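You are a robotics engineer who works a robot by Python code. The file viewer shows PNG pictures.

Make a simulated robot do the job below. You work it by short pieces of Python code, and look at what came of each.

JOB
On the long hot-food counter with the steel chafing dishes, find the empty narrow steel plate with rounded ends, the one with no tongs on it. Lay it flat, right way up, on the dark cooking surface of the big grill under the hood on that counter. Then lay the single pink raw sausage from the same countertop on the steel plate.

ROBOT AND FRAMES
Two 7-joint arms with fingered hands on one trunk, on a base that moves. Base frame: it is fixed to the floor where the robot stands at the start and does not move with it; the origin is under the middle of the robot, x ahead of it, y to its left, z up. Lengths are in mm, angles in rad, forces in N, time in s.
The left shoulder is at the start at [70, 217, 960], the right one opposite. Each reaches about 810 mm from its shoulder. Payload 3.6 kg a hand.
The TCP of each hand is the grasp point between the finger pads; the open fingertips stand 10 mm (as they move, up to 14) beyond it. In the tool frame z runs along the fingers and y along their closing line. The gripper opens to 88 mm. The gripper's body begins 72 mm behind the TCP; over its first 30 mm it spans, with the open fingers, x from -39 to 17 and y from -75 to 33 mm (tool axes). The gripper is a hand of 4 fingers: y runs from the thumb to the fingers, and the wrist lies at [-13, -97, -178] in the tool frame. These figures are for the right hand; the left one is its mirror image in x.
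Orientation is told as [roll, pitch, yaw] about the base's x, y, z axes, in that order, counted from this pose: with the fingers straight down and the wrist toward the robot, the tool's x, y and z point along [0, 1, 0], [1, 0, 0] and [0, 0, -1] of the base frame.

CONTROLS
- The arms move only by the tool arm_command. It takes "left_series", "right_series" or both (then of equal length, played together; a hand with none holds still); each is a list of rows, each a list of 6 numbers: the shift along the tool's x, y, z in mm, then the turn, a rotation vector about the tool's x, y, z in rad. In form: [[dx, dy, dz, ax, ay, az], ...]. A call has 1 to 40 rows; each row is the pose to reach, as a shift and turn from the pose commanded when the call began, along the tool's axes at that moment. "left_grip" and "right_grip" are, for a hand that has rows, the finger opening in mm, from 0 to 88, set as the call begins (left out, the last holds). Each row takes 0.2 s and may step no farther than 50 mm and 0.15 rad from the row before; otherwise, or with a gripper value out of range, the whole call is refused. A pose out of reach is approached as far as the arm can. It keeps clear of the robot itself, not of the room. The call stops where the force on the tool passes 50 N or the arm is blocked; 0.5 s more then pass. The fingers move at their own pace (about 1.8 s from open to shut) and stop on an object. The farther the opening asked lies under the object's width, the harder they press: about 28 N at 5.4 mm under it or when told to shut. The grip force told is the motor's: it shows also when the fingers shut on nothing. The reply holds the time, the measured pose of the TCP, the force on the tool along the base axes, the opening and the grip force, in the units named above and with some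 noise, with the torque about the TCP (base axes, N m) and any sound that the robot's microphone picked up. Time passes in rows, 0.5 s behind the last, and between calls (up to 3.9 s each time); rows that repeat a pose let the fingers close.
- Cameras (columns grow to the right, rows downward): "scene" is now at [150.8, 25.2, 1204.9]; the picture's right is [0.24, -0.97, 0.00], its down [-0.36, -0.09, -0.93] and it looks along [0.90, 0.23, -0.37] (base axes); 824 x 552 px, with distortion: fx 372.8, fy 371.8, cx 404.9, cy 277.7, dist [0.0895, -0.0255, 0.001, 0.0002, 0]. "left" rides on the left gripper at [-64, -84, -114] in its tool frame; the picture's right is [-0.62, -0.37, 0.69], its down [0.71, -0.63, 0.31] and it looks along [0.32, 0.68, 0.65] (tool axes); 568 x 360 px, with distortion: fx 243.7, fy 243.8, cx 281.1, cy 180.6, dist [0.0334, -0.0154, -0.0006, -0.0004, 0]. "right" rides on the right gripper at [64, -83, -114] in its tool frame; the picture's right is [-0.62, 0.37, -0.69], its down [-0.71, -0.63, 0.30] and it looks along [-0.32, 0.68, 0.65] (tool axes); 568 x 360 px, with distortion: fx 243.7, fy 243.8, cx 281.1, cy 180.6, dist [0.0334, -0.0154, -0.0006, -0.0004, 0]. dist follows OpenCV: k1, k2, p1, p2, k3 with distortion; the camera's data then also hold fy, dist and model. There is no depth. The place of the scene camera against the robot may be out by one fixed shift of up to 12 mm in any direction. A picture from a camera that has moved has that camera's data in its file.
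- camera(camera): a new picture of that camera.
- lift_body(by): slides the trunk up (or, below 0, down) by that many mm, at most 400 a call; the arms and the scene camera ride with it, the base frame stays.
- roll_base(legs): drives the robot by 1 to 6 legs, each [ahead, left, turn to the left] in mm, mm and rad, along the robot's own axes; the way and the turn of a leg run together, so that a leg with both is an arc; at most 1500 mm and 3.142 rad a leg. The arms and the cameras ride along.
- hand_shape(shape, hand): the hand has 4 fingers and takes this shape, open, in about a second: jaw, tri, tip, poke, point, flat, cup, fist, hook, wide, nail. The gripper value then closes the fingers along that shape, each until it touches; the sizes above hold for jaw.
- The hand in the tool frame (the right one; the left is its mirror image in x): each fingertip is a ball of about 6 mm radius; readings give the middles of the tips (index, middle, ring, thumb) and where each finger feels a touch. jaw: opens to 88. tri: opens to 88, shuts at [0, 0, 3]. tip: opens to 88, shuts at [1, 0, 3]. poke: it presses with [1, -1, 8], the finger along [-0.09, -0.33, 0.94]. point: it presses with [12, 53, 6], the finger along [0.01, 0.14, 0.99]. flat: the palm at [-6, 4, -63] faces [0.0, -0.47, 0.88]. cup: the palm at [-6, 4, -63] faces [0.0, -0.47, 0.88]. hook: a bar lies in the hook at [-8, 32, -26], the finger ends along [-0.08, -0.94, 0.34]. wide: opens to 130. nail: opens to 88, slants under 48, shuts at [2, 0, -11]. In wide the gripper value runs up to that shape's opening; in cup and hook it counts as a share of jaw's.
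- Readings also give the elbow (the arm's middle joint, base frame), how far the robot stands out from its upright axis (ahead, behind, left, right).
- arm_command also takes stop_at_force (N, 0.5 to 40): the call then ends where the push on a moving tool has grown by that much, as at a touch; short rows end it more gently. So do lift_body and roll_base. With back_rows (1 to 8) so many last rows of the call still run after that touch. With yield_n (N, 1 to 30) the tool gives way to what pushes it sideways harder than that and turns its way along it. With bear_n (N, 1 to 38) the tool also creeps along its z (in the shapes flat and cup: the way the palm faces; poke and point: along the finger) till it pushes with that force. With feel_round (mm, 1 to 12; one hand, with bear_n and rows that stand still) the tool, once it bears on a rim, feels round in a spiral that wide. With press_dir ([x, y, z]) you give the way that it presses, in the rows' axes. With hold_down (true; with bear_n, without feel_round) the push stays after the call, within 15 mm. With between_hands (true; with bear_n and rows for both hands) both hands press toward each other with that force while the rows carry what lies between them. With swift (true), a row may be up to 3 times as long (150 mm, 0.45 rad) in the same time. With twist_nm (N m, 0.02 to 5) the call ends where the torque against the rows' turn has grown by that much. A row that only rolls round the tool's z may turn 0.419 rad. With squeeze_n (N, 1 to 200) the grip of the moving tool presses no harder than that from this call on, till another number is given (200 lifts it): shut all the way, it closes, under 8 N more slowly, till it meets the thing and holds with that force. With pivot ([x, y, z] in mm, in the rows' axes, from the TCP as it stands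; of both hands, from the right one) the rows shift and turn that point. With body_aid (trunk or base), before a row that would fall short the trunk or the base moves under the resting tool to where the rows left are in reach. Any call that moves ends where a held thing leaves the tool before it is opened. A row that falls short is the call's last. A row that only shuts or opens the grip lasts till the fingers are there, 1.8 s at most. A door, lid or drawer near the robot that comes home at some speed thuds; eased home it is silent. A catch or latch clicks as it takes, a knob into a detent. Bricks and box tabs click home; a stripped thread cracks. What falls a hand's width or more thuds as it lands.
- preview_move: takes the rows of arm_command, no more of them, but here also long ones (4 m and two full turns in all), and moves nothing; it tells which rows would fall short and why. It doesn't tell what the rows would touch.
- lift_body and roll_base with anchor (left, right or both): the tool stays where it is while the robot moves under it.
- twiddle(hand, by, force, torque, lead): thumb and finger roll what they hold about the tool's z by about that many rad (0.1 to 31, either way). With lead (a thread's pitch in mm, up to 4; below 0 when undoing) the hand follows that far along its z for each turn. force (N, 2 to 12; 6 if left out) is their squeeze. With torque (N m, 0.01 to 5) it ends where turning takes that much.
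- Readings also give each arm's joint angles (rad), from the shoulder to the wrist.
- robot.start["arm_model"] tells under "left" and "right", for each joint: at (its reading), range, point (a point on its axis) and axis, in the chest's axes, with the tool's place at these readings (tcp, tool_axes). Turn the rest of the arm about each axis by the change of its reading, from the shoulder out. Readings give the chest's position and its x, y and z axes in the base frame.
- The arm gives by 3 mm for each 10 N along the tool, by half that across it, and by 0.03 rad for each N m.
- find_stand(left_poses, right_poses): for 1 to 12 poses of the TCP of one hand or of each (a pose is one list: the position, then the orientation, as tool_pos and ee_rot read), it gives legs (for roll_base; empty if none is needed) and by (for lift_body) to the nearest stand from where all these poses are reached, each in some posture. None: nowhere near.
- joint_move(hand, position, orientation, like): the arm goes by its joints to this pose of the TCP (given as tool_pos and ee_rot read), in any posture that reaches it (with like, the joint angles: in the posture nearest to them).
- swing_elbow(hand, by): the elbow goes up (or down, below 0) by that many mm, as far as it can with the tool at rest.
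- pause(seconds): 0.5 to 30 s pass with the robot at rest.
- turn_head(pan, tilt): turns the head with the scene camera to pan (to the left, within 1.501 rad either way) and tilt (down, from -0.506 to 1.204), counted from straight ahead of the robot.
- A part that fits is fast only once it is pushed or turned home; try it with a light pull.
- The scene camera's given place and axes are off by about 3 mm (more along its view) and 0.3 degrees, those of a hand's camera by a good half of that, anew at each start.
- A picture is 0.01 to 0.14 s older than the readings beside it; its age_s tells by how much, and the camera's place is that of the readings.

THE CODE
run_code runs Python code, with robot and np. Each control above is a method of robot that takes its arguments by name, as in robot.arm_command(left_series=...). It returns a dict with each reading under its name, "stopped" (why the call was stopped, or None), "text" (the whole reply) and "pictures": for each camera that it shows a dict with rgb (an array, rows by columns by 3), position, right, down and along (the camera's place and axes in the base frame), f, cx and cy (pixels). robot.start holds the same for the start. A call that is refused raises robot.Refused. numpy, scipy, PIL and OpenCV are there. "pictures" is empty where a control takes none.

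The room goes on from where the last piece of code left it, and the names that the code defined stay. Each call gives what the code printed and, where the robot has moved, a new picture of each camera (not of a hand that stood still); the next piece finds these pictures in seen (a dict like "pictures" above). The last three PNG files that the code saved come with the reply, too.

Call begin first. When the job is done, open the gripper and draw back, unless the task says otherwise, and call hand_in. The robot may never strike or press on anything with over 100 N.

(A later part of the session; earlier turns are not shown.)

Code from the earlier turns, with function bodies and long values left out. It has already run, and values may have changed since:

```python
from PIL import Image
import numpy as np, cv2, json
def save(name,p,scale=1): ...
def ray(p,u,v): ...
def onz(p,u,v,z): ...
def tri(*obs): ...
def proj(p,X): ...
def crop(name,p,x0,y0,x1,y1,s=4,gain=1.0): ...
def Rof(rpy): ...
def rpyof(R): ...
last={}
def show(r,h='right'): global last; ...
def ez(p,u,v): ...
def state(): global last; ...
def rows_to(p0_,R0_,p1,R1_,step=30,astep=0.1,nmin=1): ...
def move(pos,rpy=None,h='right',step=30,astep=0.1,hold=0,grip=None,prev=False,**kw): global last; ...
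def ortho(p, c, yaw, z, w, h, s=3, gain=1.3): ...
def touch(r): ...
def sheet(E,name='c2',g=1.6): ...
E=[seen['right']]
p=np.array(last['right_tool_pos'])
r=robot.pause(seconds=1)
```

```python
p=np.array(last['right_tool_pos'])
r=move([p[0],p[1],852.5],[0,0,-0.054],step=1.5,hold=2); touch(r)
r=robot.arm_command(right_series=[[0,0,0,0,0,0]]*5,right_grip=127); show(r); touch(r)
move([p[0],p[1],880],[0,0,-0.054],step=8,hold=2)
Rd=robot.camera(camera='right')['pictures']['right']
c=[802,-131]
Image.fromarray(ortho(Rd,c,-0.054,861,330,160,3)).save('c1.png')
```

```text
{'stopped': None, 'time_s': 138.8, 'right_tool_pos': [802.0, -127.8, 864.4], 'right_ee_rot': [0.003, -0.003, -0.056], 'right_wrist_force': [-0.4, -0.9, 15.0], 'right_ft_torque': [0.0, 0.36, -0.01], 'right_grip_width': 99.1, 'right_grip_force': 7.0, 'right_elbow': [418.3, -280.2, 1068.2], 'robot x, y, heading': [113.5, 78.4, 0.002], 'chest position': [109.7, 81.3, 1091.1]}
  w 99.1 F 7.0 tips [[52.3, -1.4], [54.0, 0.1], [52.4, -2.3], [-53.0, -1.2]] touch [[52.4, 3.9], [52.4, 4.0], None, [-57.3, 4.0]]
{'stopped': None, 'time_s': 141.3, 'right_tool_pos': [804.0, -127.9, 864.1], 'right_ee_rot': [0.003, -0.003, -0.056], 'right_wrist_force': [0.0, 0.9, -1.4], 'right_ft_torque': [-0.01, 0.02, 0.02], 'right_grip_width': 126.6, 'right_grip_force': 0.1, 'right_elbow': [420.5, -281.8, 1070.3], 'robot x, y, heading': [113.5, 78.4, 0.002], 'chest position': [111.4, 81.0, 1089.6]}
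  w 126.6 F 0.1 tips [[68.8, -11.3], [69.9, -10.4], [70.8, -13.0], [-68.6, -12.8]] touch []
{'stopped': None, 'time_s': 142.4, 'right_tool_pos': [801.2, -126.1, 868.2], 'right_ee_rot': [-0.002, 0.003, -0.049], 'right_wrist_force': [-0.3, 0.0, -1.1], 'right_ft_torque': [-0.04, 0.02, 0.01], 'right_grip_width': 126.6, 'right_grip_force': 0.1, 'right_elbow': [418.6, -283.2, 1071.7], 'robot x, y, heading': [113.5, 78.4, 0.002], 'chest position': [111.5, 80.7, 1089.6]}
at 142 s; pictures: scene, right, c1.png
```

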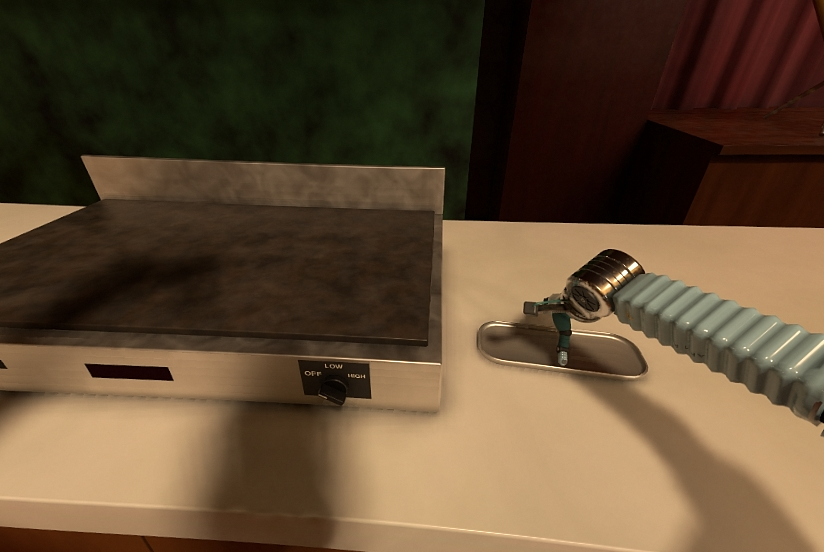

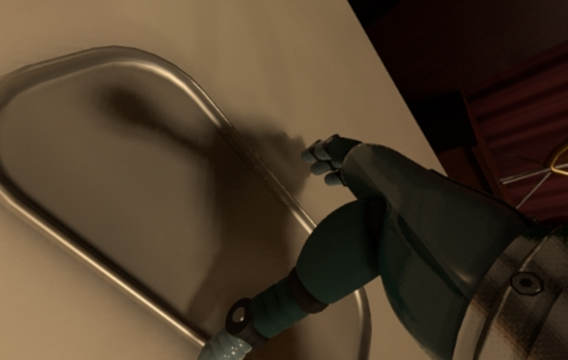

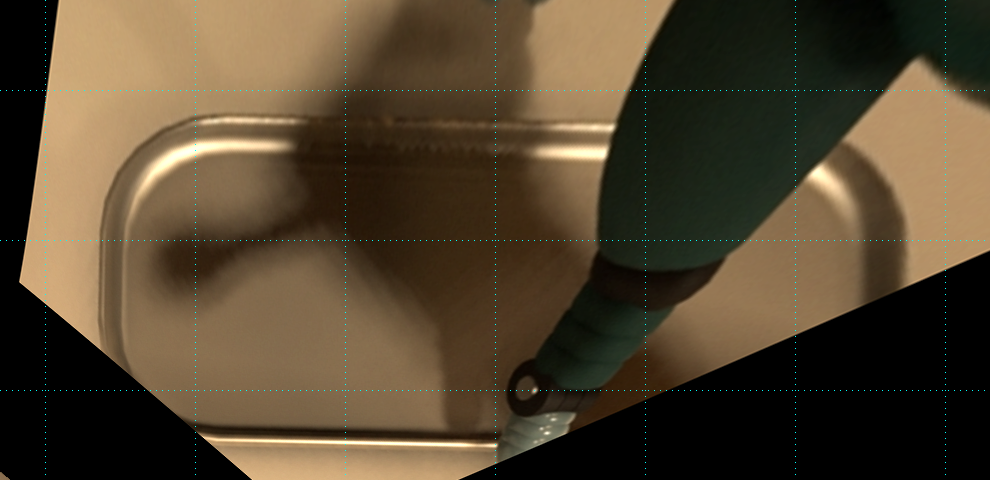

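```python
move([790,-128,882],[0,0.02,-0.069],step=8,hold=1,grip=130)
move([782,-129,872],[0,0.02,-0.069],step=4,hold=2)
Rd=robot.camera(camera='right')['pictures']['right']
c=[787,-133]
Image.fromarray(ortho(Rd,c,-0.069,861,330,160,3)).save('c1.png')
r=move([782,-129,851.5],[0,0.02,-0.069],step=1.5,hold=2,stop_at_force=3); touch(r)
```

```text
{'stopped': None, 'time_s': 143.2, 'right_tool_pos': [790.9, -128.5, 882.6], 'right_ee_rot': [-0.005, 0.019, -0.067], 'right_wrist_force': [0.1, 1.3, 0.0], 'right_ft_torque': [-0.03, -0.01, 0.0], 'right_grip_width': 130.0, 'right_grip_force': 0.1, 'right_elbow': [413.6, -287.8, 1078.5], 'robot x, y, heading': [113.5, 78.4, 0.002], 'chest position': [111.6, 81.1, 1089.6]}
{'stopped': None, 'time_s': 144.5, 'right_tool_pos': [781.3, -130.1, 871.5], 'right_ee_rot': [0.004, 0.021, -0.069], 'right_wrist_force': [-0.3, -0.1, 0.3], 'right_ft_torque': [0.01, -0.02, 0.0], 'right_grip_width': 130.0, 'right_grip_force': 0.1, 'right_elbow': [411.7, -297.1, 1073.2], 'robot x, y, heading': [113.5, 78.4, 0.002], 'chest position': [111.6, 81.0, 1089.6]}
{'stopped': None, 'time_s': 147.9, 'right_tool_pos': [782.3, -127.2, 851.3], 'right_ee_rot': [0.004, 0.021, -0.069], 'right_wrist_force': [-0.5, -0.2, 0.7], 'right_ft_torque': [0.02, 0.01, -0.01], 'right_grip_width': 130.0, 'right_grip_force': 0.0, 'right_elbow': [410.0, -294.1, 1068.8], 'robot x, y, heading': [113.5, 78.4, 0.002], 'chest position': [111.6, 81.0, 1089.6]}
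  w 130.0 F 0.0 tips [[69.3, -12.0], [70.7, -10.6], [70.8, -13.8], [-70.8, -12.9]] touch []
at 148 s; pictures: scene, right, c1.png
```

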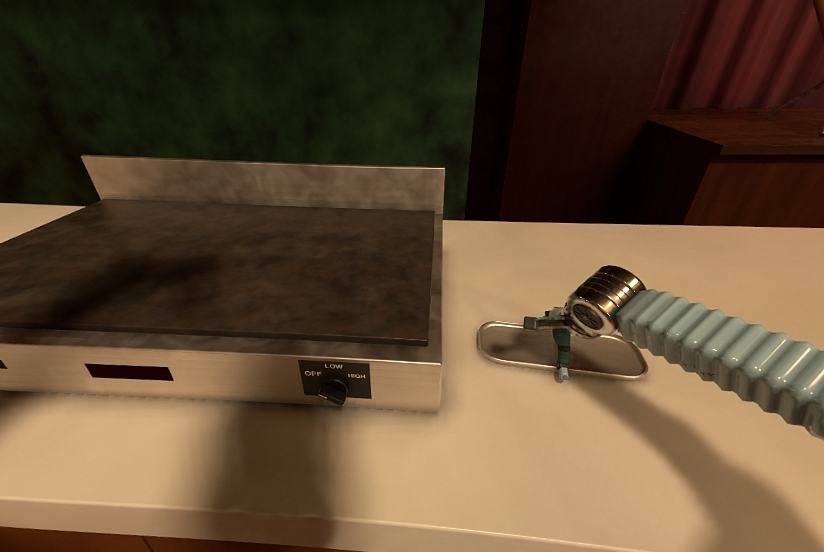

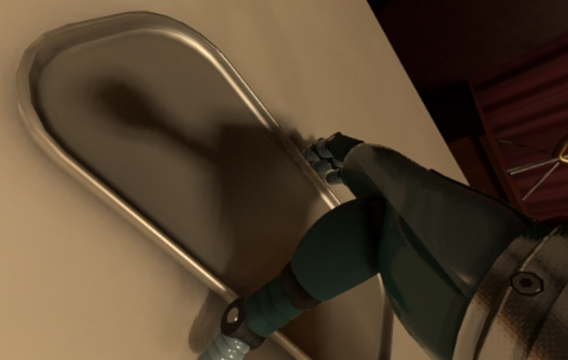

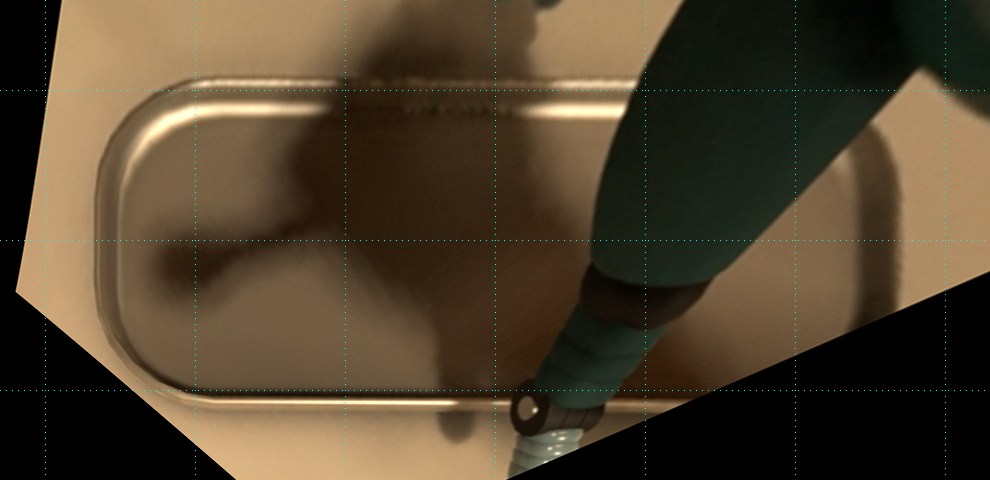

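```python
r=robot.arm_command(right_series=[[0,0,0,0,0,0]]*12,right_grip=90,squeeze_n=7); show(r); touch(r)
r=robot.pause(seconds=1); show(r); touch(r)
E=[robot.camera(camera='right')['pictures']['right']]
```

```text
{'stopped': None, 'time_s': 151.1, 'right_tool_pos': [782.5, -128.4, 854.4], 'right_ee_rot': [0.003, 0.01, -0.065], 'right_wrist_force': [-0.2, -0.5, 4.6], 'right_ft_torque': [-0.03, -0.27, 0.01], 'right_grip_width': 107.1, 'right_grip_force': 7.2, 'right_elbow': [411.1, -298.3, 1069.6], 'robot x, y, heading': [113.5, 78.4, 0.002], 'chest position': [111.0, 81.2, 1089.6]}
  w 107.1 F 7.2 tips [[59.9, -3.5], [58.8, -2.3], [57.8, -3.8], [-60.2, -4.8]] touch [[55.2, -8.7], [60.1, 3.5], [54.6, -6.5], [-54.6, -6.2]]
{'stopped': None, 'time_s': 152.1, 'right_tool_pos': [782.9, -128.4, 854.6], 'right_ee_rot': [0.003, 0.01, -0.065], 'right_wrist_force': [1.3, 0.0, 4.6], 'right_ft_torque': [-0.06, -0.18, 0.05], 'right_grip_width': 106.0, 'right_grip_force': 7.5, 'right_elbow': [411.1, -298.3, 1069.6], 'robot x, y, heading': [113.5, 78.4, 0.002], 'chest position': [111.2, 81.2, 1089.6]}
  w 106.0 F 7.5 tips [[58.2, -2.5], [58.8, -2.3], [58.3, -3.9], [-61.1, -4.3]] touch [[54.4, -6.8], [59.7, 3.4], [53.9, -6.4], [-55.7, -6.3]]
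at 152 s; pictures: scene, right
```

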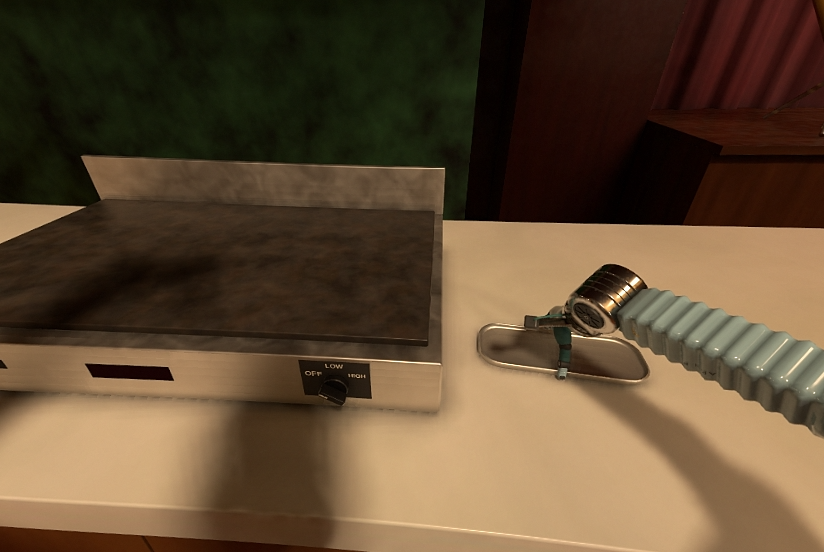

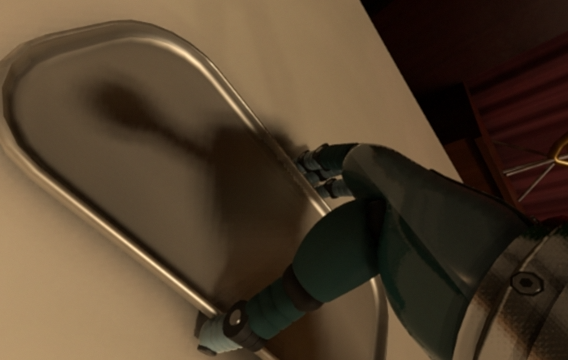

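```python
r=robot.arm_command(right_series=[[0,0,-1,0,0,0],[0,0,-2,0,0,0]]+[[0,0,-3,0,0,0]]*4,right_grip=120); show(r); touch(r)
r=robot.arm_command(right_series=[[0,0,-5*i,0,0,0] for i in range(1,9)]); show(r); touch(r)
r=robot.hand_shape(shape='tri',hand='right'); print(r['right_fingertips'])
for g in [30,16,6,34]:
    r=robot.arm_command(right_series=[[0]*6]*1,right_grip=g,squeeze_n=200); r=state(); print(g,r['right_grip_width'],r['right_fingertips'])
    if g==6: Rg=robot.camera(camera='right')['pictures']['right'];Lg=robot.camera(camera='left')['pictures']['left']
show(r)
Rd=robot.camera(camera='right')['pictures']['right']
c=[783,-133]
Image.fromarray(ortho(Rd,c,-0.069,861,330,160,3)).save('c1.png')
crop('c2',Rg,150,100,450,300,3,1.8)
```

```text
{'stopped': None, 'time_s': 154.7, 'right_tool_pos': [782.1, -128.6, 854.7], 'right_ee_rot': [0.004, 0.019, -0.075], 'right_wrist_force': [0.4, -0.4, -0.8], 'right_ft_torque': [0.04, 0.01, 0.03], 'right_grip_width': 120.9, 'right_grip_force': 0.1, 'right_elbow': [411.1, -298.3, 1069.6], 'robot x, y, heading': [113.5, 78.4, 0.002], 'chest position': [111.7, 81.0, 1089.6]}
  w 120.9 F 0.1 tips [[66.4, -9.5], [65.6, -7.4], [66.4, -10.5], [-66.2, -8.8]] touch []
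{'stopped': None, 'time_s': 156.8, 'right_tool_pos': [783.3, -128.2, 895.1], 'right_ee_rot': [0.004, 0.019, -0.075], 'right_wrist_force': [0.1, -0.2, -0.8], 'right_ft_torque': [-0.02, 0.01, 0.0], 'right_grip_width': 120.9, 'right_grip_force': 0.1, 'right_elbow': [408.5, -300.3, 1079.7], 'robot x, y, heading': [113.5, 78.4, 0.002], 'chest position': [111.7, 81.1, 1089.6]}
  w 120.9 F 0.1 tips [[66.4, -9.5], [65.6, -7.4], [66.4, -10.5], [-66.2, -8.8]] touch []
[[6.8, 49.6, 2.3], [-8.2, 49.8, 3.5], [-21.7, -5.8, -40.7], [-0.2, -51.0, 1.1]]
30 30.0 [[6.7, 21.2, 3.1], [-7.3, 20.0, 3.8], [-20.8, -6.1, -46.1], [0.0, -20.1, 1.8]]
16 15.8 [[7.3, 14.2, 3.3], [-7.3, 13.6, 3.7], [-21.2, -6.1, -46.3], [0.2, -14.9, 2.9]]
6 3.5 [[7.1, 8.5, 3.9], [-8.0, 9.1, 2.6], [-20.8, -5.5, -47.0], [-0.9, -9.6, 2.9]]
34 31.5 [[6.9, 22.3, 3.6], [-6.4, 23.6, 2.8], [-20.8, -5.5, -47.0], [-0.2, -23.7, 2.9]]
{'stopped': None, 'time_s': 165.1, 'right_tool_pos': [783.1, -128.2, 895.2], 'right_ee_rot': [0.004, 0.019, -0.075], 'right_wrist_force': [-0.2, 0.3, -0.5], 'right_ft_torque': [-0.04, 0.0, 0.01], 'right_grip_width': 31.5, 'right_grip_force': 0.1, 'right_elbow': [408.5, -300.3, 1079.7], 'robot x, y, heading': [113.5, 78.4, 0.002], 'chest position': [111.6, 81.0, 1089.6]}
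at 165 s; pictures: scene, right, c1.png, c2.png
```

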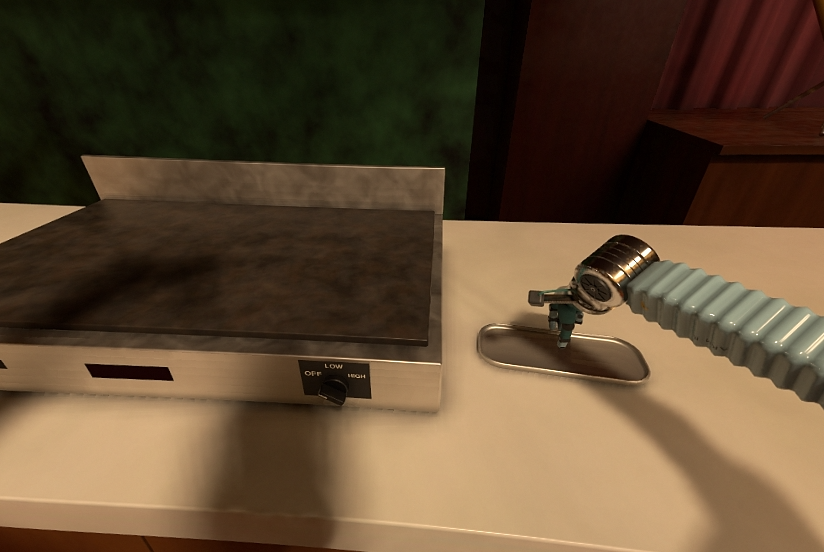

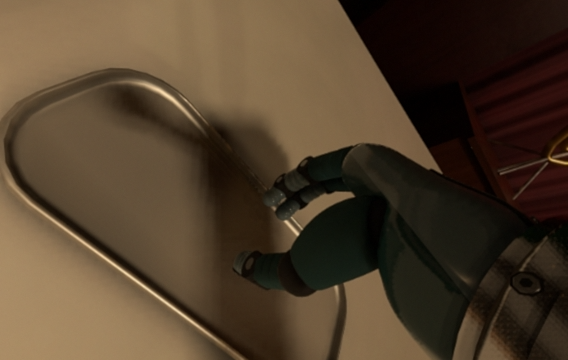

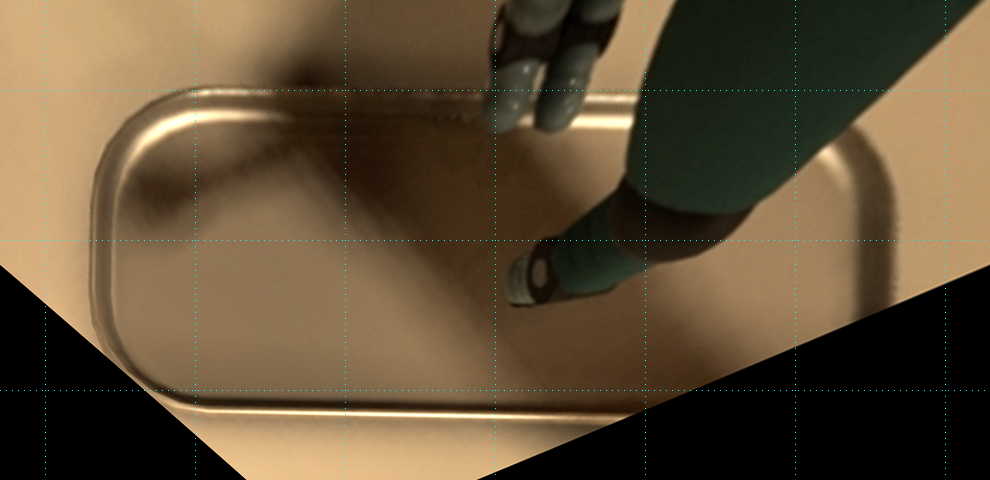

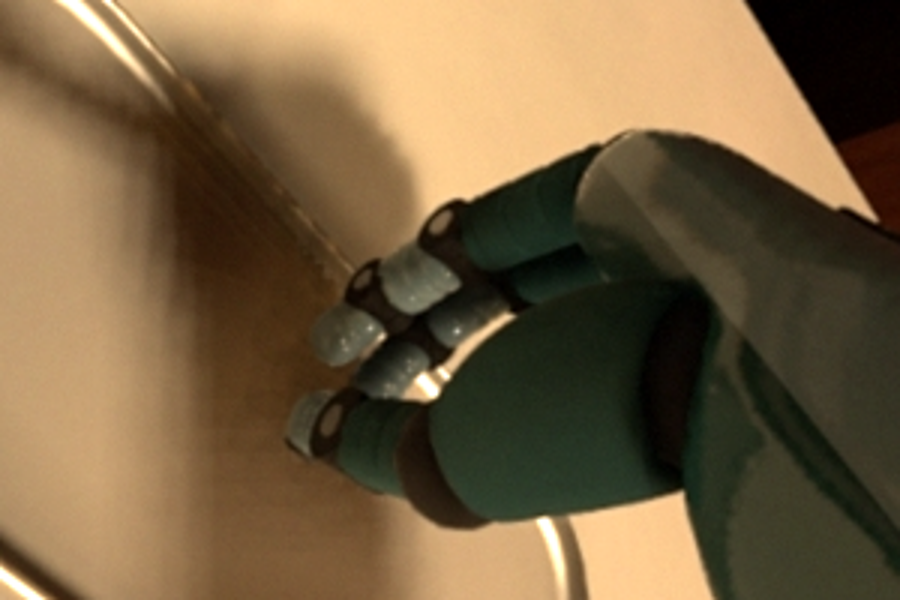

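```python
move([728,-128,880],[0,0,-0.089],step=12,hold=2,grip=26)
r=move([728,-128,852],[0,0,-0.089],step=1,stop_at_force=2.5); touch(r)
```

```text
{'stopped': None, 'time_s': 166.6, 'right_tool_pos': [727.0, -128.9, 879.6], 'right_ee_rot': [-0.004, 0.005, -0.087], 'right_wrist_force': [-0.3, -0.1, -0.8], 'right_ft_torque': [-0.01, 0.02, -0.03], 'right_grip_width': 27.0, 'right_grip_force': 0.0, 'right_elbow': [378.2, -336.2, 1077.6], 'robot x, y, heading': [113.5, 78.4, 0.002], 'chest position': [111.9, 81.1, 1089.6]}
{'stopped': "stopped in row 20 (right hand): the force on the tool changed by as much as was asked; the commanded pose now lies on the row's line, as far along as the tool got", 'time_s': 171.2, 'right_tool_pos': [728.2, -126.4, 863.6], 'right_ee_rot': [-0.001, -0.006, -0.087], 'right_wrist_force': [1.1, 0.3, -0.2], 'right_ft_torque': [0.02, -0.02, 0.0], 'right_grip_width': 27.1, 'right_grip_force': 0.1, 'right_elbow': [377.9, -331.6, 1070.4], 'robot x, y, heading': [113.5, 78.4, 0.002], 'chest position': [111.6, 81.0, 1089.5]}
  w 27.1 F 0.1 tips [[19.0, 2.6], [19.1, 2.5], [-5.5, -47.0], [-19.3, 2.3]] touch [None, [16.3, 9.0], None, None]
at 171 s; pictures: scene, right
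```

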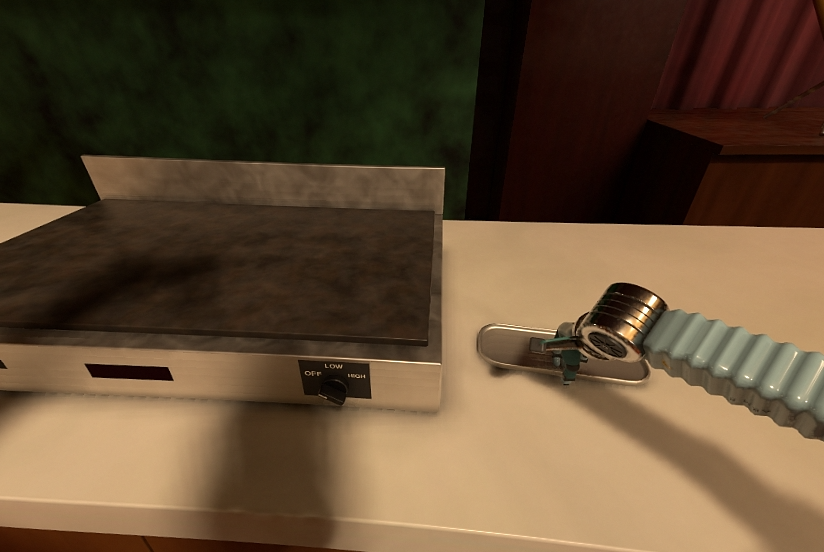

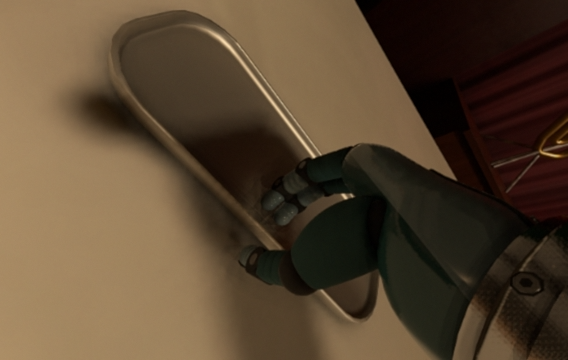

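```python
r=robot.arm_command(right_series=[[0,0,0,0,0,0]]*8,right_grip=0,squeeze_n=15); show(r); touch(r)
r=robot.pause(seconds=1); show(r); touch(r)
E=[robot.camera(camera='right')['pictures']['right']]
r=robot.arm_command(right_series=[[0,0,-1*i,0,0,0] for i in range(1,9)]); show(r); touch(r)
E.append(robot.camera(camera='right')['pictures']['right'])
if not r['stopped']:
    r=robot.arm_command(right_series=[[0,0,-1*i,0,0,0] for i in range(1,11)]); show(r); touch(r)
    E.append(robot.camera(camera='right')['pictures']['right'])
sheet(E)
```

```text
{'stopped': None, 'time_s': 174.4, 'right_tool_pos': [728.4, -126.6, 863.8], 'right_ee_rot': [-0.002, -0.007, -0.086], 'right_wrist_force': [0.1, -0.9, 0.4], 'right_ft_torque': [-0.01, -0.02, -0.01], 'right_grip_width': 0.0, 'right_grip_force': 14.8, 'right_elbow': [377.9, -331.6, 1070.4], 'robot x, y, heading': [113.5, 78.4, 0.002], 'chest position': [111.5, 81.0, 1089.6]}
  w 0.0 F 14.8 tips [[2.8, 3.5], [1.6, 4.0], [-5.4, -55.5], [-8.3, 2.4]] touch [[-1.2, 2.5], [0.2, 4.4], None, [-4.2, 2.0]]
{'stopped': None, 'time_s': 175.4, 'right_tool_pos': [728.2, -126.3, 863.6], 'right_ee_rot': [-0.003, -0.006, -0.084], 'right_wrist_force': [0.1, 0.6, 1.3], 'right_ft_torque': [0.01, 0.01, 0.04], 'right_grip_width': 0.4, 'right_grip_force': 15.2, 'right_elbow': [377.9, -331.6, 1070.4], 'robot x, y, heading': [113.5, 78.4, 0.002], 'chest position': [111.5, 81.1, 1089.6]}
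  w 0.4 F 15.2 tips [[3.5, 2.5], [2.7, 3.9], [-3.5, -55.4], [-6.3, 2.6]] touch [[-1.1, 2.4], [-0.4, 3.2], None, [-3.7, 1.7]]
{'stopped': None, 'time_s': 177.3, 'right_tool_pos': [728.5, -128.3, 870.0], 'right_ee_rot': [-0.003, -0.006, -0.084], 'right_wrist_force': [0.1, 0.0, -1.0], 'right_ft_torque': [0.01, 0.02, 0.03], 'right_grip_width': 0.4, 'right_grip_force': 15.5, 'right_elbow': [378.0, -331.5, 1074.1], 'robot x, y, heading': [113.5, 78.4, 0.002], 'chest position': [111.6, 81.0, 1089.6]}
  w 0.4 F 15.5 tips [[3.5, 2.7], [2.3, 2.7], [-3.5, -55.4], [-6.3, 2.6]] touch [[0.2, 2.8], [0.8, 3.8], None, [-3.3, 1.7]]
{'stopped': None, 'time_s': 179.5, 'right_tool_pos': [728.4, -126.1, 880.5], 'right_ee_rot': [-0.003, -0.006, -0.084], 'right_wrist_force': [0.4, 0.1, -1.3], 'right_ft_torque': [0.02, 0.0, -0.01], 'right_grip_width': 0.0, 'right_grip_force': 15.0, 'right_elbow': [378.4, -333.1, 1079.0], 'robot x, y, heading': [113.5, 78.4, 0.002], 'chest position': [111.7, 81.0, 1089.6]}
  w 0.0 F 15.0 tips [[3.5, 2.7], [3.1, 3.2], [-3.5, -55.4], [-6.3, 2.6]] touch [[0.5, 1.9], [-0.3, 3.1], None, [-3.4, 2.0]]
at 180 s; pictures: scene, right, c2.png
```

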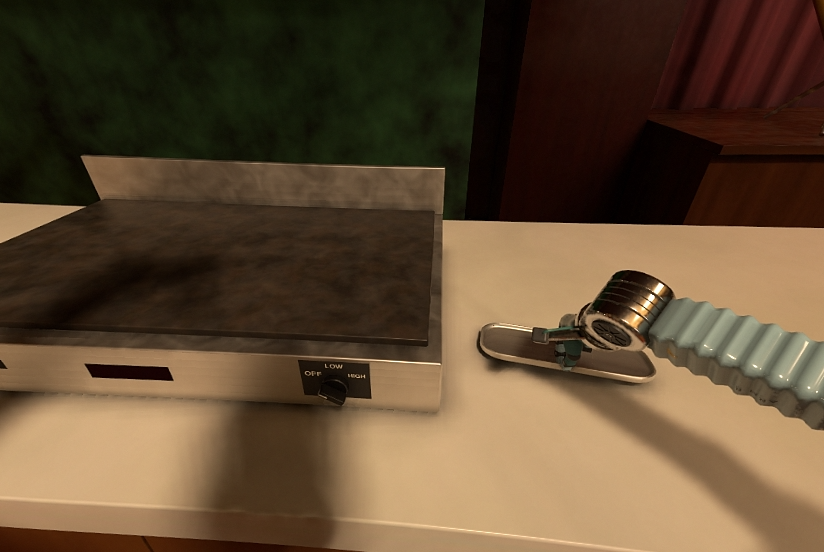

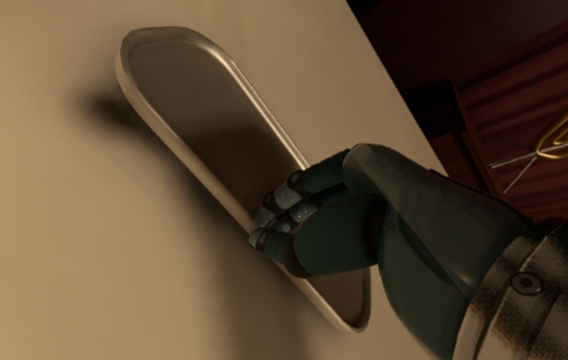

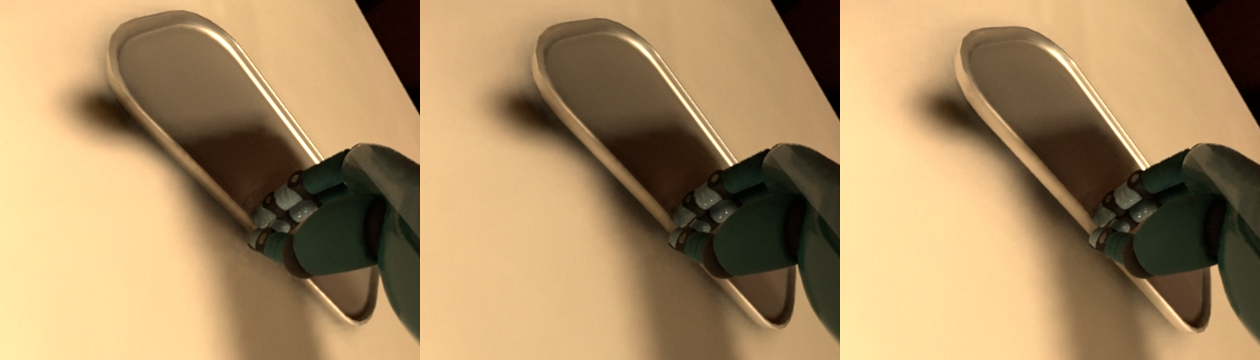

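```python
r=robot.arm_command(right_series=[[0,0,1.5*i,0,0,0] for i in range(1,12)]+[[0,0,16.5,0,0,0]]*2); show(r); touch(r)
r=robot.arm_command(right_series=[[0,0,-1,0,0,0]]*5,right_grip=24); show(r); touch(r)
r=robot.arm_command(right_series=[[0,0,-5*i,0,0,0] for i in range(1,8)]); show(r); touch(r)
r=robot.hand_shape(shape='nail',hand='right'); print(r['right_fingertips'])
for g in [48,30,16,4,20]:
    r=robot.arm_command(right_series=[[0]*6]*1,right_grip=g,squeeze_n=200); r=state(); print(g,r['right_grip_width'],r['right_fingertips'])
    if g==4: Rg=robot.camera(camera='right')['pictures']['right']
show(r)
Rd=robot.camera(camera='right')['pictures']['right']
c=[778,-132]
Image.fromarray(ortho(Rd,c,-0.089,861,330,160,3)).save('c1.png')
crop('c2',Rg,150,100,450,300,3,1.8)
```

```text
{'stopped': None, 'time_s': 182.2, 'right_tool_pos': [726.8, -129.4, 864.0], 'right_ee_rot': [-0.003, -0.008, -0.086], 'right_wrist_force': [-0.3, -0.6, -0.7], 'right_ft_torque': [-0.02, -0.02, 0.03], 'right_grip_width': 0.0, 'right_grip_force': 15.2, 'right_elbow': [376.8, -334.0, 1075.5], 'robot x, y, heading': [113.5, 78.4, 0.002], 'chest position': [111.6, 81.0, 1089.6]}
  w 0.0 F 15.2 tips [[3.5, 2.7], [2.7, 3.1], [-3.5, -55.4], [-6.3, 2.6]] touch [[0.1, 3.0], [-1.2, 3.4], None, [-2.7, 1.9]]
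{'stopped': None, 'time_s': 184.4, 'right_tool_pos': [728.5, -126.8, 864.2], 'right_ee_rot': [-0.003, -0.006, -0.087], 'right_wrist_force': [-0.9, -0.3, -0.1], 'right_ft_torque': [-0.02, -0.03, 0.03], 'right_grip_width': 26.5, 'right_grip_force': 0.0, 'right_elbow': [375.9, -331.3, 1070.3], 'robot x, y, heading': [113.5, 78.4, 0.002], 'chest position': [111.6, 81.0, 1089.6]}
  w 26.5 F 0.0 tips [[18.1, 3.1], [18.2, 2.8], [-5.7, -46.0], [-18.6, 2.2]] touch []
{'stopped': None, 'time_s': 186.1, 'right_tool_pos': [728.4, -128.1, 901.9], 'right_ee_rot': [-0.002, -0.005, -0.086], 'right_wrist_force': [0.3, -0.1, -0.4], 'right_ft_torque': [0.0, -0.03, -0.02], 'right_grip_width': 26.5, 'right_grip_force': 0.0, 'right_elbow': [377.5, -335.8, 1083.5], 'robot x, y, heading': [113.5, 78.4, 0.002], 'chest position': [111.4, 80.9, 1089.6]}
  w 26.5 F 0.0 tips [[18.1, 3.1], [18.2, 2.8], [-5.7, -46.0], [-18.6, 2.2]] touch []
[[0.5, 49.4, 1.8], [-8.1, -2.2, -36.4], [-21.5, -5.7, -46.0], [-0.3, -50.3, 1.0]]
48 48.4 [[1.5, 30.1, -10.2], [-7.4, -3.8, -39.0], [-21.5, -5.7, -46.0], [0.0, -31.5, -11.1]]
30 29.6 [[0.3, 20.7, -10.2], [-8.1, -1.8, -39.5], [-21.5, -5.7, -46.0], [0.3, -22.2, -10.6]]
16 17.4 [[2.0, 14.9, -10.4], [-8.1, -3.1, -39.3], [-21.5, -5.7, -46.0], [2.0, -14.9, -11.6]]
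4 4.2 [[3.5, 7.6, -10.3], [-6.9, -3.0, -39.0], [-20.8, -5.5, -45.7], [2.0, -9.2, -10.3]]
20 19.3 [[1.6, 15.7, -10.3], [-6.9, -3.0, -39.0], [-20.8, -5.5, -45.7], [2.3, -17.1, -11.1]]
{'stopped': None, 'time_s': 196.1, 'right_tool_pos': [728.4, -128.1, 901.5], 'right_ee_rot': [-0.001, -0.006, -0.086], 'right_wrist_force': [0.2, 0.6, -0.1], 'right_ft_torque': [-0.03, -0.01, 0.03], 'right_grip_width': 19.3, 'right_grip_force': 0.1, 'right_elbow': [377.5, -335.8, 1083.5], 'robot x, y, heading': [113.5, 78.4, 0.002], 'chest position': [111.6, 81.0, 1089.6]}
at 196 s; pictures: scene, right, c1.png, c2.png
```

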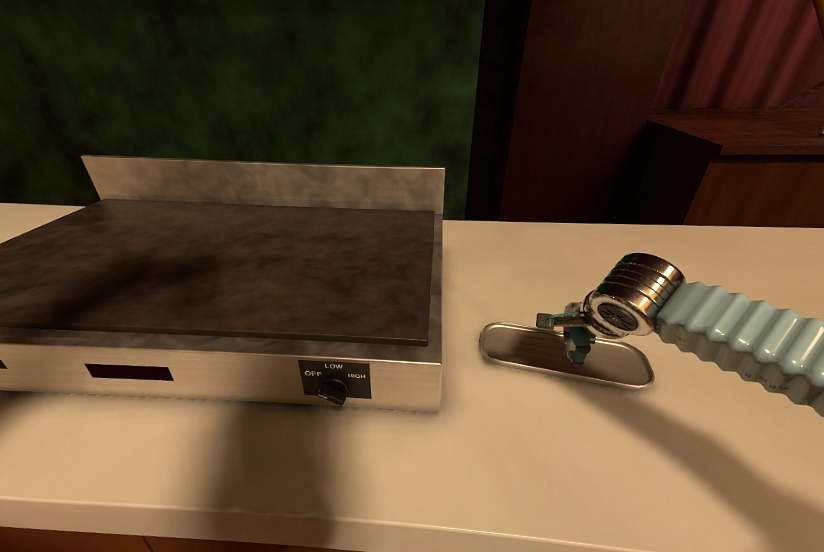

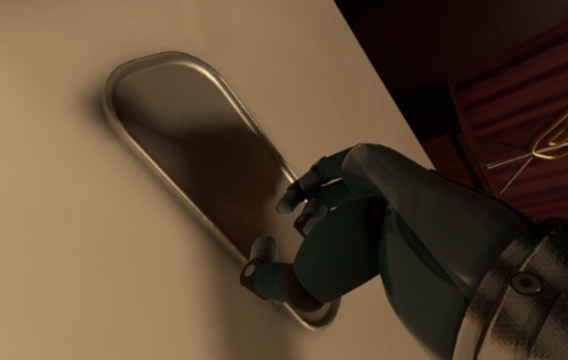

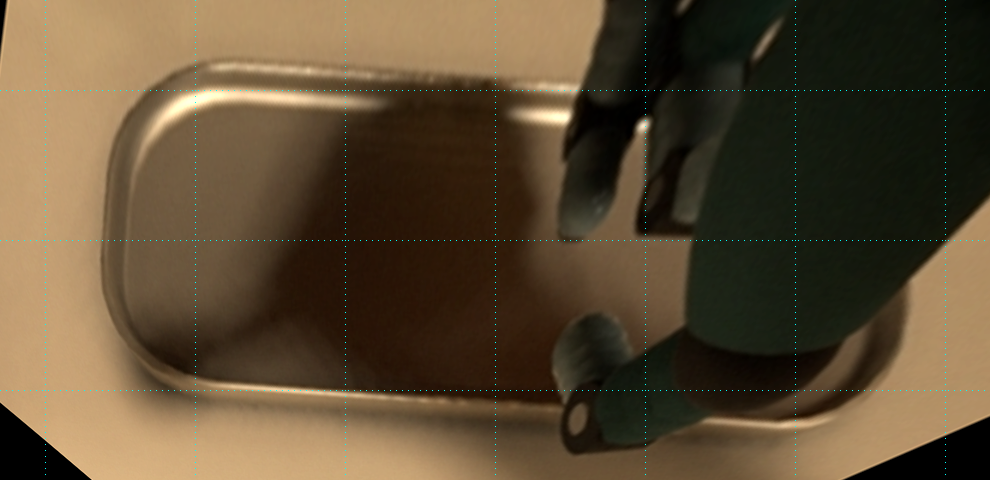

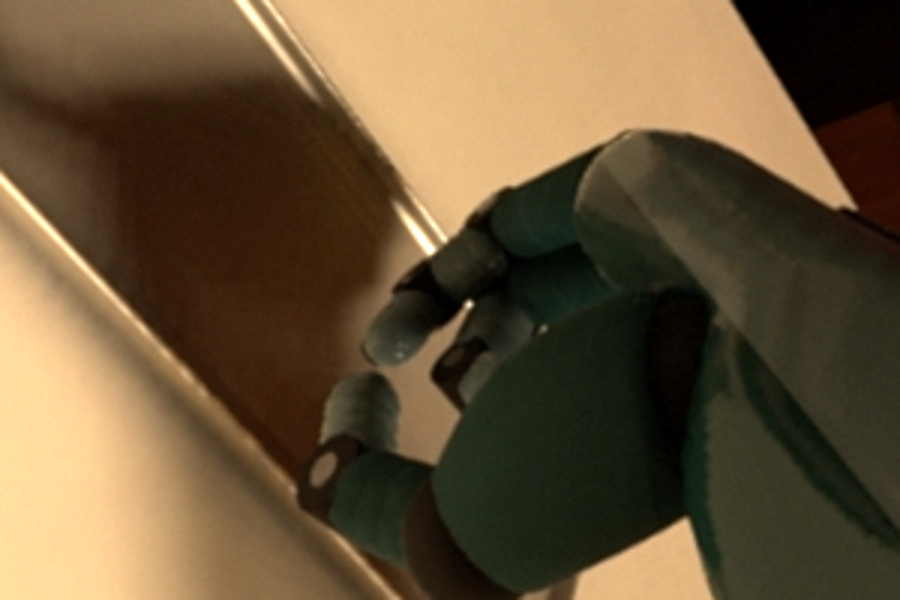

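```python
move([730,-128,960],[0,0,-0.164],step=15,hold=1)
r=robot.hand_shape(shape='wide',hand='right')
r=robot.hand_shape(shape='wide',hand='left')
r=robot.roll_base(legs=[[0,-200,0]]); show(r); show(r,'left')
print(r['right_joint angles'],r['left_joint angles'])
r=robot.turn_head(pan=0,tilt=0.6); last=r
move([770,-15,1050],[0,0,-0.164],h='left',prev=True)
move([798,-19,853],[0,0,-0.164],h='left',prev=True)
```

```text
{'stopped': None, 'time_s': 197.3, 'right_tool_pos': [729.4, -126.3, 959.5], 'right_ee_rot': [-0.001, 0.0, -0.167], 'right_wrist_force': [-0.7, -0.1, 0.0], 'right_ft_torque': [-0.02, 0.0, -0.02], 'right_grip_width': 19.3, 'right_grip_force': 0.1, 'right_elbow': [385.0, -328.1, 1101.8], 'robot x, y, heading': [113.5, 78.4, 0.002], 'chest position': [111.5, 81.3, 1089.5]}
{'stopped': None, 'time_s': 202.8, 'right_tool_pos': [730.1, -315.3, 959.0], 'right_ee_rot': [-0.001, 0.0, -0.164], 'right_wrist_force': [1.2, 0.2, 0.3], 'right_ft_torque': [0.0, 0.01, 0.0], 'right_grip_width': 129.2, 'right_grip_force': 0.1, 'right_elbow': [384.4, -518.0, 1103.0], 'robot x, y, heading': [111.1, -112.5, 0.007], 'chest position': [111.0, -108.8, 1088.3]}
{'stopped': None, 'time_s': 202.8, 'left_tool_pos': [495.0, 111.0, 1350.2], 'left_ee_rot': [-0.002, -0.001, 0.006], 'left_wrist_force': [0.1, -0.6, 0.1], 'left_ft_torque': [0.01, -0.02, -0.01], 'left_grip_width': 129.6, 'left_grip_force': 0.1, 'left_elbow': [194.9, 260.6, 1321.4], 'robot x, y, heading': [111.1, -112.5, 0.007], 'chest position': [111.0, -108.8, 1088.3]}
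[1.63, 0.864, -1.513, 1.637, -2.058, 1.299, -2.149] [0.031, 2.475, 0.838, 1.443, 2.264, -1.642, 0.527]
left hand would fall short: row 14, 15 (row 14: joint 1, 2 at its end (1 is at the shoulder); short by 24.0 mm and 0.017 rad; another posture of the arm reaches the last pose; with body_aid the robot looks for a place from which the rows are in reach)
left fingertips at the last pose, as now bent (base frame): [[840.0, -32.0, 1063.0], [842.0, -18.0, 1061.0], [844.0, -4.0, 1064.0], [700.0, -4.0, 1063.0]]
left hand would fall short: row 17, 18, 19, 20 (row 17: joint 1, 2 at its end (1 is at the shoulder); short by 15.0 mm and 0.0 rad; another posture of the arm reaches the last pose; with body_aid the robot looks for a place from which the rows are in reach)
left fingertips at the last pose, as now bent (base frame): [[868.0, -36.0, 866.0], [870.0, -22.0, 864.0], [872.0, -8.0, 867.0], [728.0, -8.0, 866.0]]
at 204 s; pictures: scene, right, left
```

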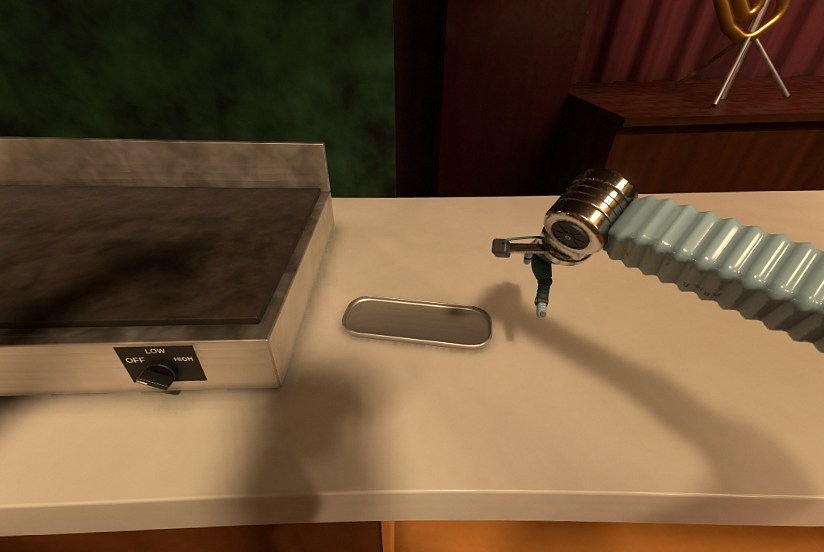

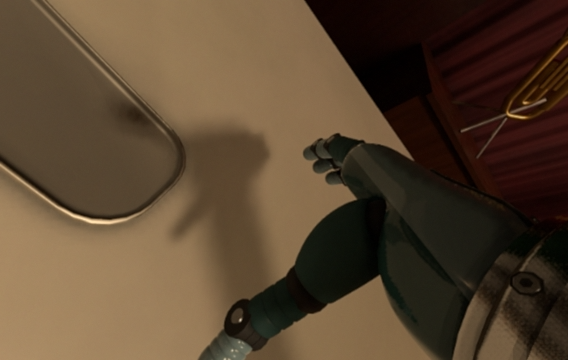

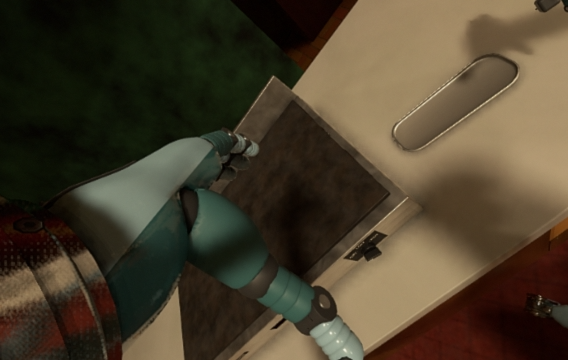

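```python
try:
    r=robot.joint_move(hand='left',position=[620,100,1280],orientation=[0,0,0],like=[2.1,0.65,-1.2,1.4,-1.7,1.8,-2.3]); show(r,'left'); print(r['left_joint angles'])
    move([770,-15,1000],[0,0,-0.164],h='left',prev=True)
    move([798,-19,853],[0,0,-0.164],h='left',prev=True)
except robot.Refused as e: print(e)
```

```text
it found no way there; nothing moved
at 204 s; pictures: scene
```

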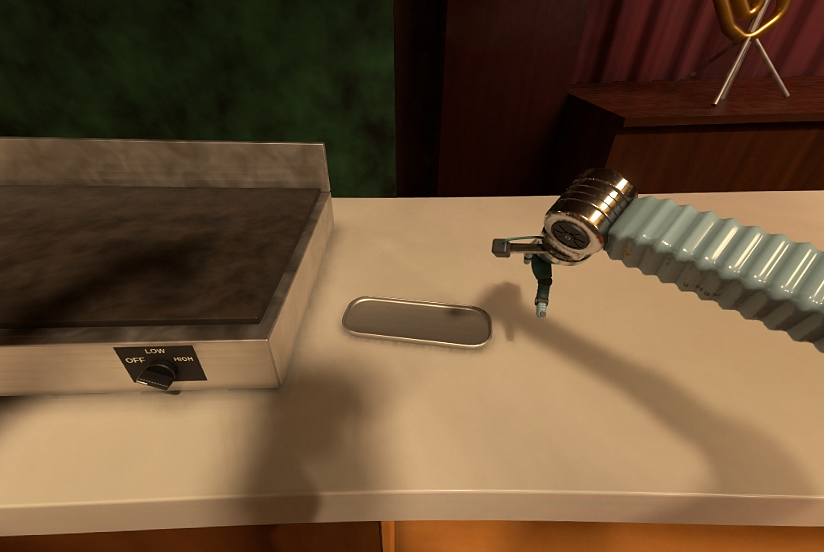

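```python
for pos,like in [([620,100,1200],[1.9,0.8,-1.4,1.5,1.3,-1.6,0.85]),([560,150,1200],[1.9,1.0,-1.2,1.6,1.4,-1.6,0.8]),([680,60,1150],[1.8,0.7,-1.4,1.4,1.3,-1.4,0.8])]:
    try:
        r=robot.joint_move(hand='left',position=pos,orientation=[0,0,0],like=like); show(r,'left'); print(r['left_joint angles'])
        move([770,-15,1000],[0,0,-0.164],h='left',prev=True)
        move([798,-19,853],[0,0,-0.164],h='left',prev=True)
        break
    except robot.Refused as e: print(e)
```

```text
it found no way there; nothing moved
it found no way there; nothing moved
{'stopped': None, 'time_s': 208.8, 'left_tool_pos': [680.1, 60.6, 1149.6], 'left_ee_rot': [-0.002, -0.003, -0.002], 'left_wrist_force': [-0.6, 0.2, 0.0], 'left_ft_torque': [0.02, -0.01, 0.02], 'left_grip_width': 130.0, 'left_grip_force': 0.0, 'left_elbow': [390.1, 279.3, 1170.5], 'robot x, y, heading': [111.1, -112.6, 0.007], 'chest position': [112.1, -109.2, 1098.9]}
[1.859, 0.759, -1.269, 1.585, 1.316, -1.618, 0.777]
every row is in reach
left fingertips at the last pose, as now bent (base frame): [[839.0, -32.0, 1013.0], [841.0, -18.0, 1011.0], [843.0, -4.0, 1014.0], [700.0, -4.0, 1013.0]]
every row is in reach
left fingertips at the last pose, as now bent (base frame): [[867.0, -35.0, 866.0], [869.0, -21.0, 864.0], [871.0, -8.0, 867.0], [727.0, -7.0, 866.0]]
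at 209 s; pictures: scene, left
```

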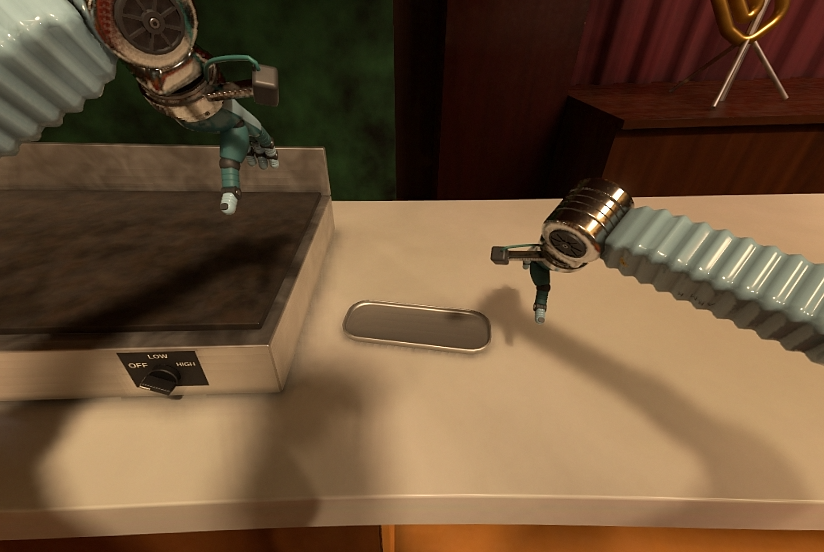

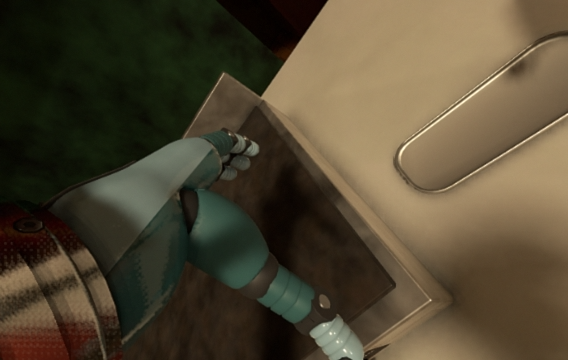

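```python
def move2(pl,ol,pr,orr,step=15,hold=1,**kw):
    out={}
    n=1
    for h,p1,o in [('left',pl,ol),('right',pr,orr)]:
        n=max(n,len(rows_to(np.array(last[h+'_tool_pos']),Rof(last[h+'_ee_rot']),p1,Rof(o),step,0.08)))
    for h,p1,o in [('left',pl,ol),('right',pr,orr)]:
        rows=rows_to(np.array(last[h+'_tool_pos']),Rof(last[h+'_ee_rot']),p1,Rof(o),step,0.08,nmin=n)
        out[h+'_series']=rows+[rows[-1]]*hold
    r=robot.arm_command(**out,**kw); show2(r); return r
def show2(r):
    global last
    last=r
    print('stopped',r['stopped'],'t',r['time_s'])
    for h in ['left','right']:
        print(' ',h,r[h+'_tool_pos'],r[h+'_ee_rot'],'F',r[h+'_wrist_force'],'w',r[h+'_grip_width'],'g',r[h+'_grip_force'],'elb',r[h+'_elbow'])
        print('     tips',[t[1:] for t in r[h+'_fingertips']],'touch',r.get(h+'_touch'))
pc=np.array([779,-135.5]);psi=-0.164
def ends(L,z,pc,psi):
    el=np.array([-np.sin(psi),np.cos(psi)])
    return np.r_[pc+L*el,z],np.r_[pc-L*el,z]
a,b=ends(119,1010,pc,psi)
move2(a,[0,0,psi],[b[0],b[1],960],[0,0,psi],step=20,left_grip=114,right_grip=114)
a,b=ends(119,895,pc,psi)
move2(a,[0,0,psi],b,[0,0,psi],step=12,hold=2,stop_at_force=8)
Ld=robot.camera(camera='left')['pictures']['left'];Rd=robot.camera(camera='right')['pictures']['right']
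Image.fromarray(np.vstack([ortho(p,pc,psi,861,330,160,3) for p in [Ld,Rd]])).save('c1.png')
```

```text
stopped None t 211.5
  left [794.7, -19.1, 1009.9] [0.001, 0.006, -0.159] F [0.6, 0.2, 1.1] w 113.2 g 0.2 elb [440.8, 191.4, 1119.4]
     tips [[61.0, -6.6], [63.0, -4.1], [62.9, -8.1], [-63.4, -5.8]] touch None
  right [757.4, -251.2, 960.5] [-0.001, 0.0, -0.164] F [0.2, -0.5, 0.7] w 114.2 g 0.2 elb [423.4, -464.6, 1101.4]
     tips [[62.2, -5.7], [62.8, -4.6], [63.7, -7.7], [-62.6, -6.4]] touch None
stopped None t 216.6
  left [801.6, -17.5, 894.4] [0.002, 0.002, -0.164] F [-0.1, -0.2, 0.6] w 113.2 g 0.1 elb [444.0, 198.1, 1075.2]
     tips [[61.0, -6.6], [63.0, -4.1], [62.9, -8.1], [-63.4, -5.8]] touch None
  right [760.7, -254.5, 896.5] [-0.001, 0.0, -0.164] F [0.3, 0.8, 0.4] w 114.2 g 0.1 elb [423.9, -464.8, 1080.1]
     tips [[62.2, -5.7], [62.8, -4.6], [63.7, -7.7], [-62.6, -6.4]] touch None
at 217 s; pictures: scene, right, left, c1.png
```

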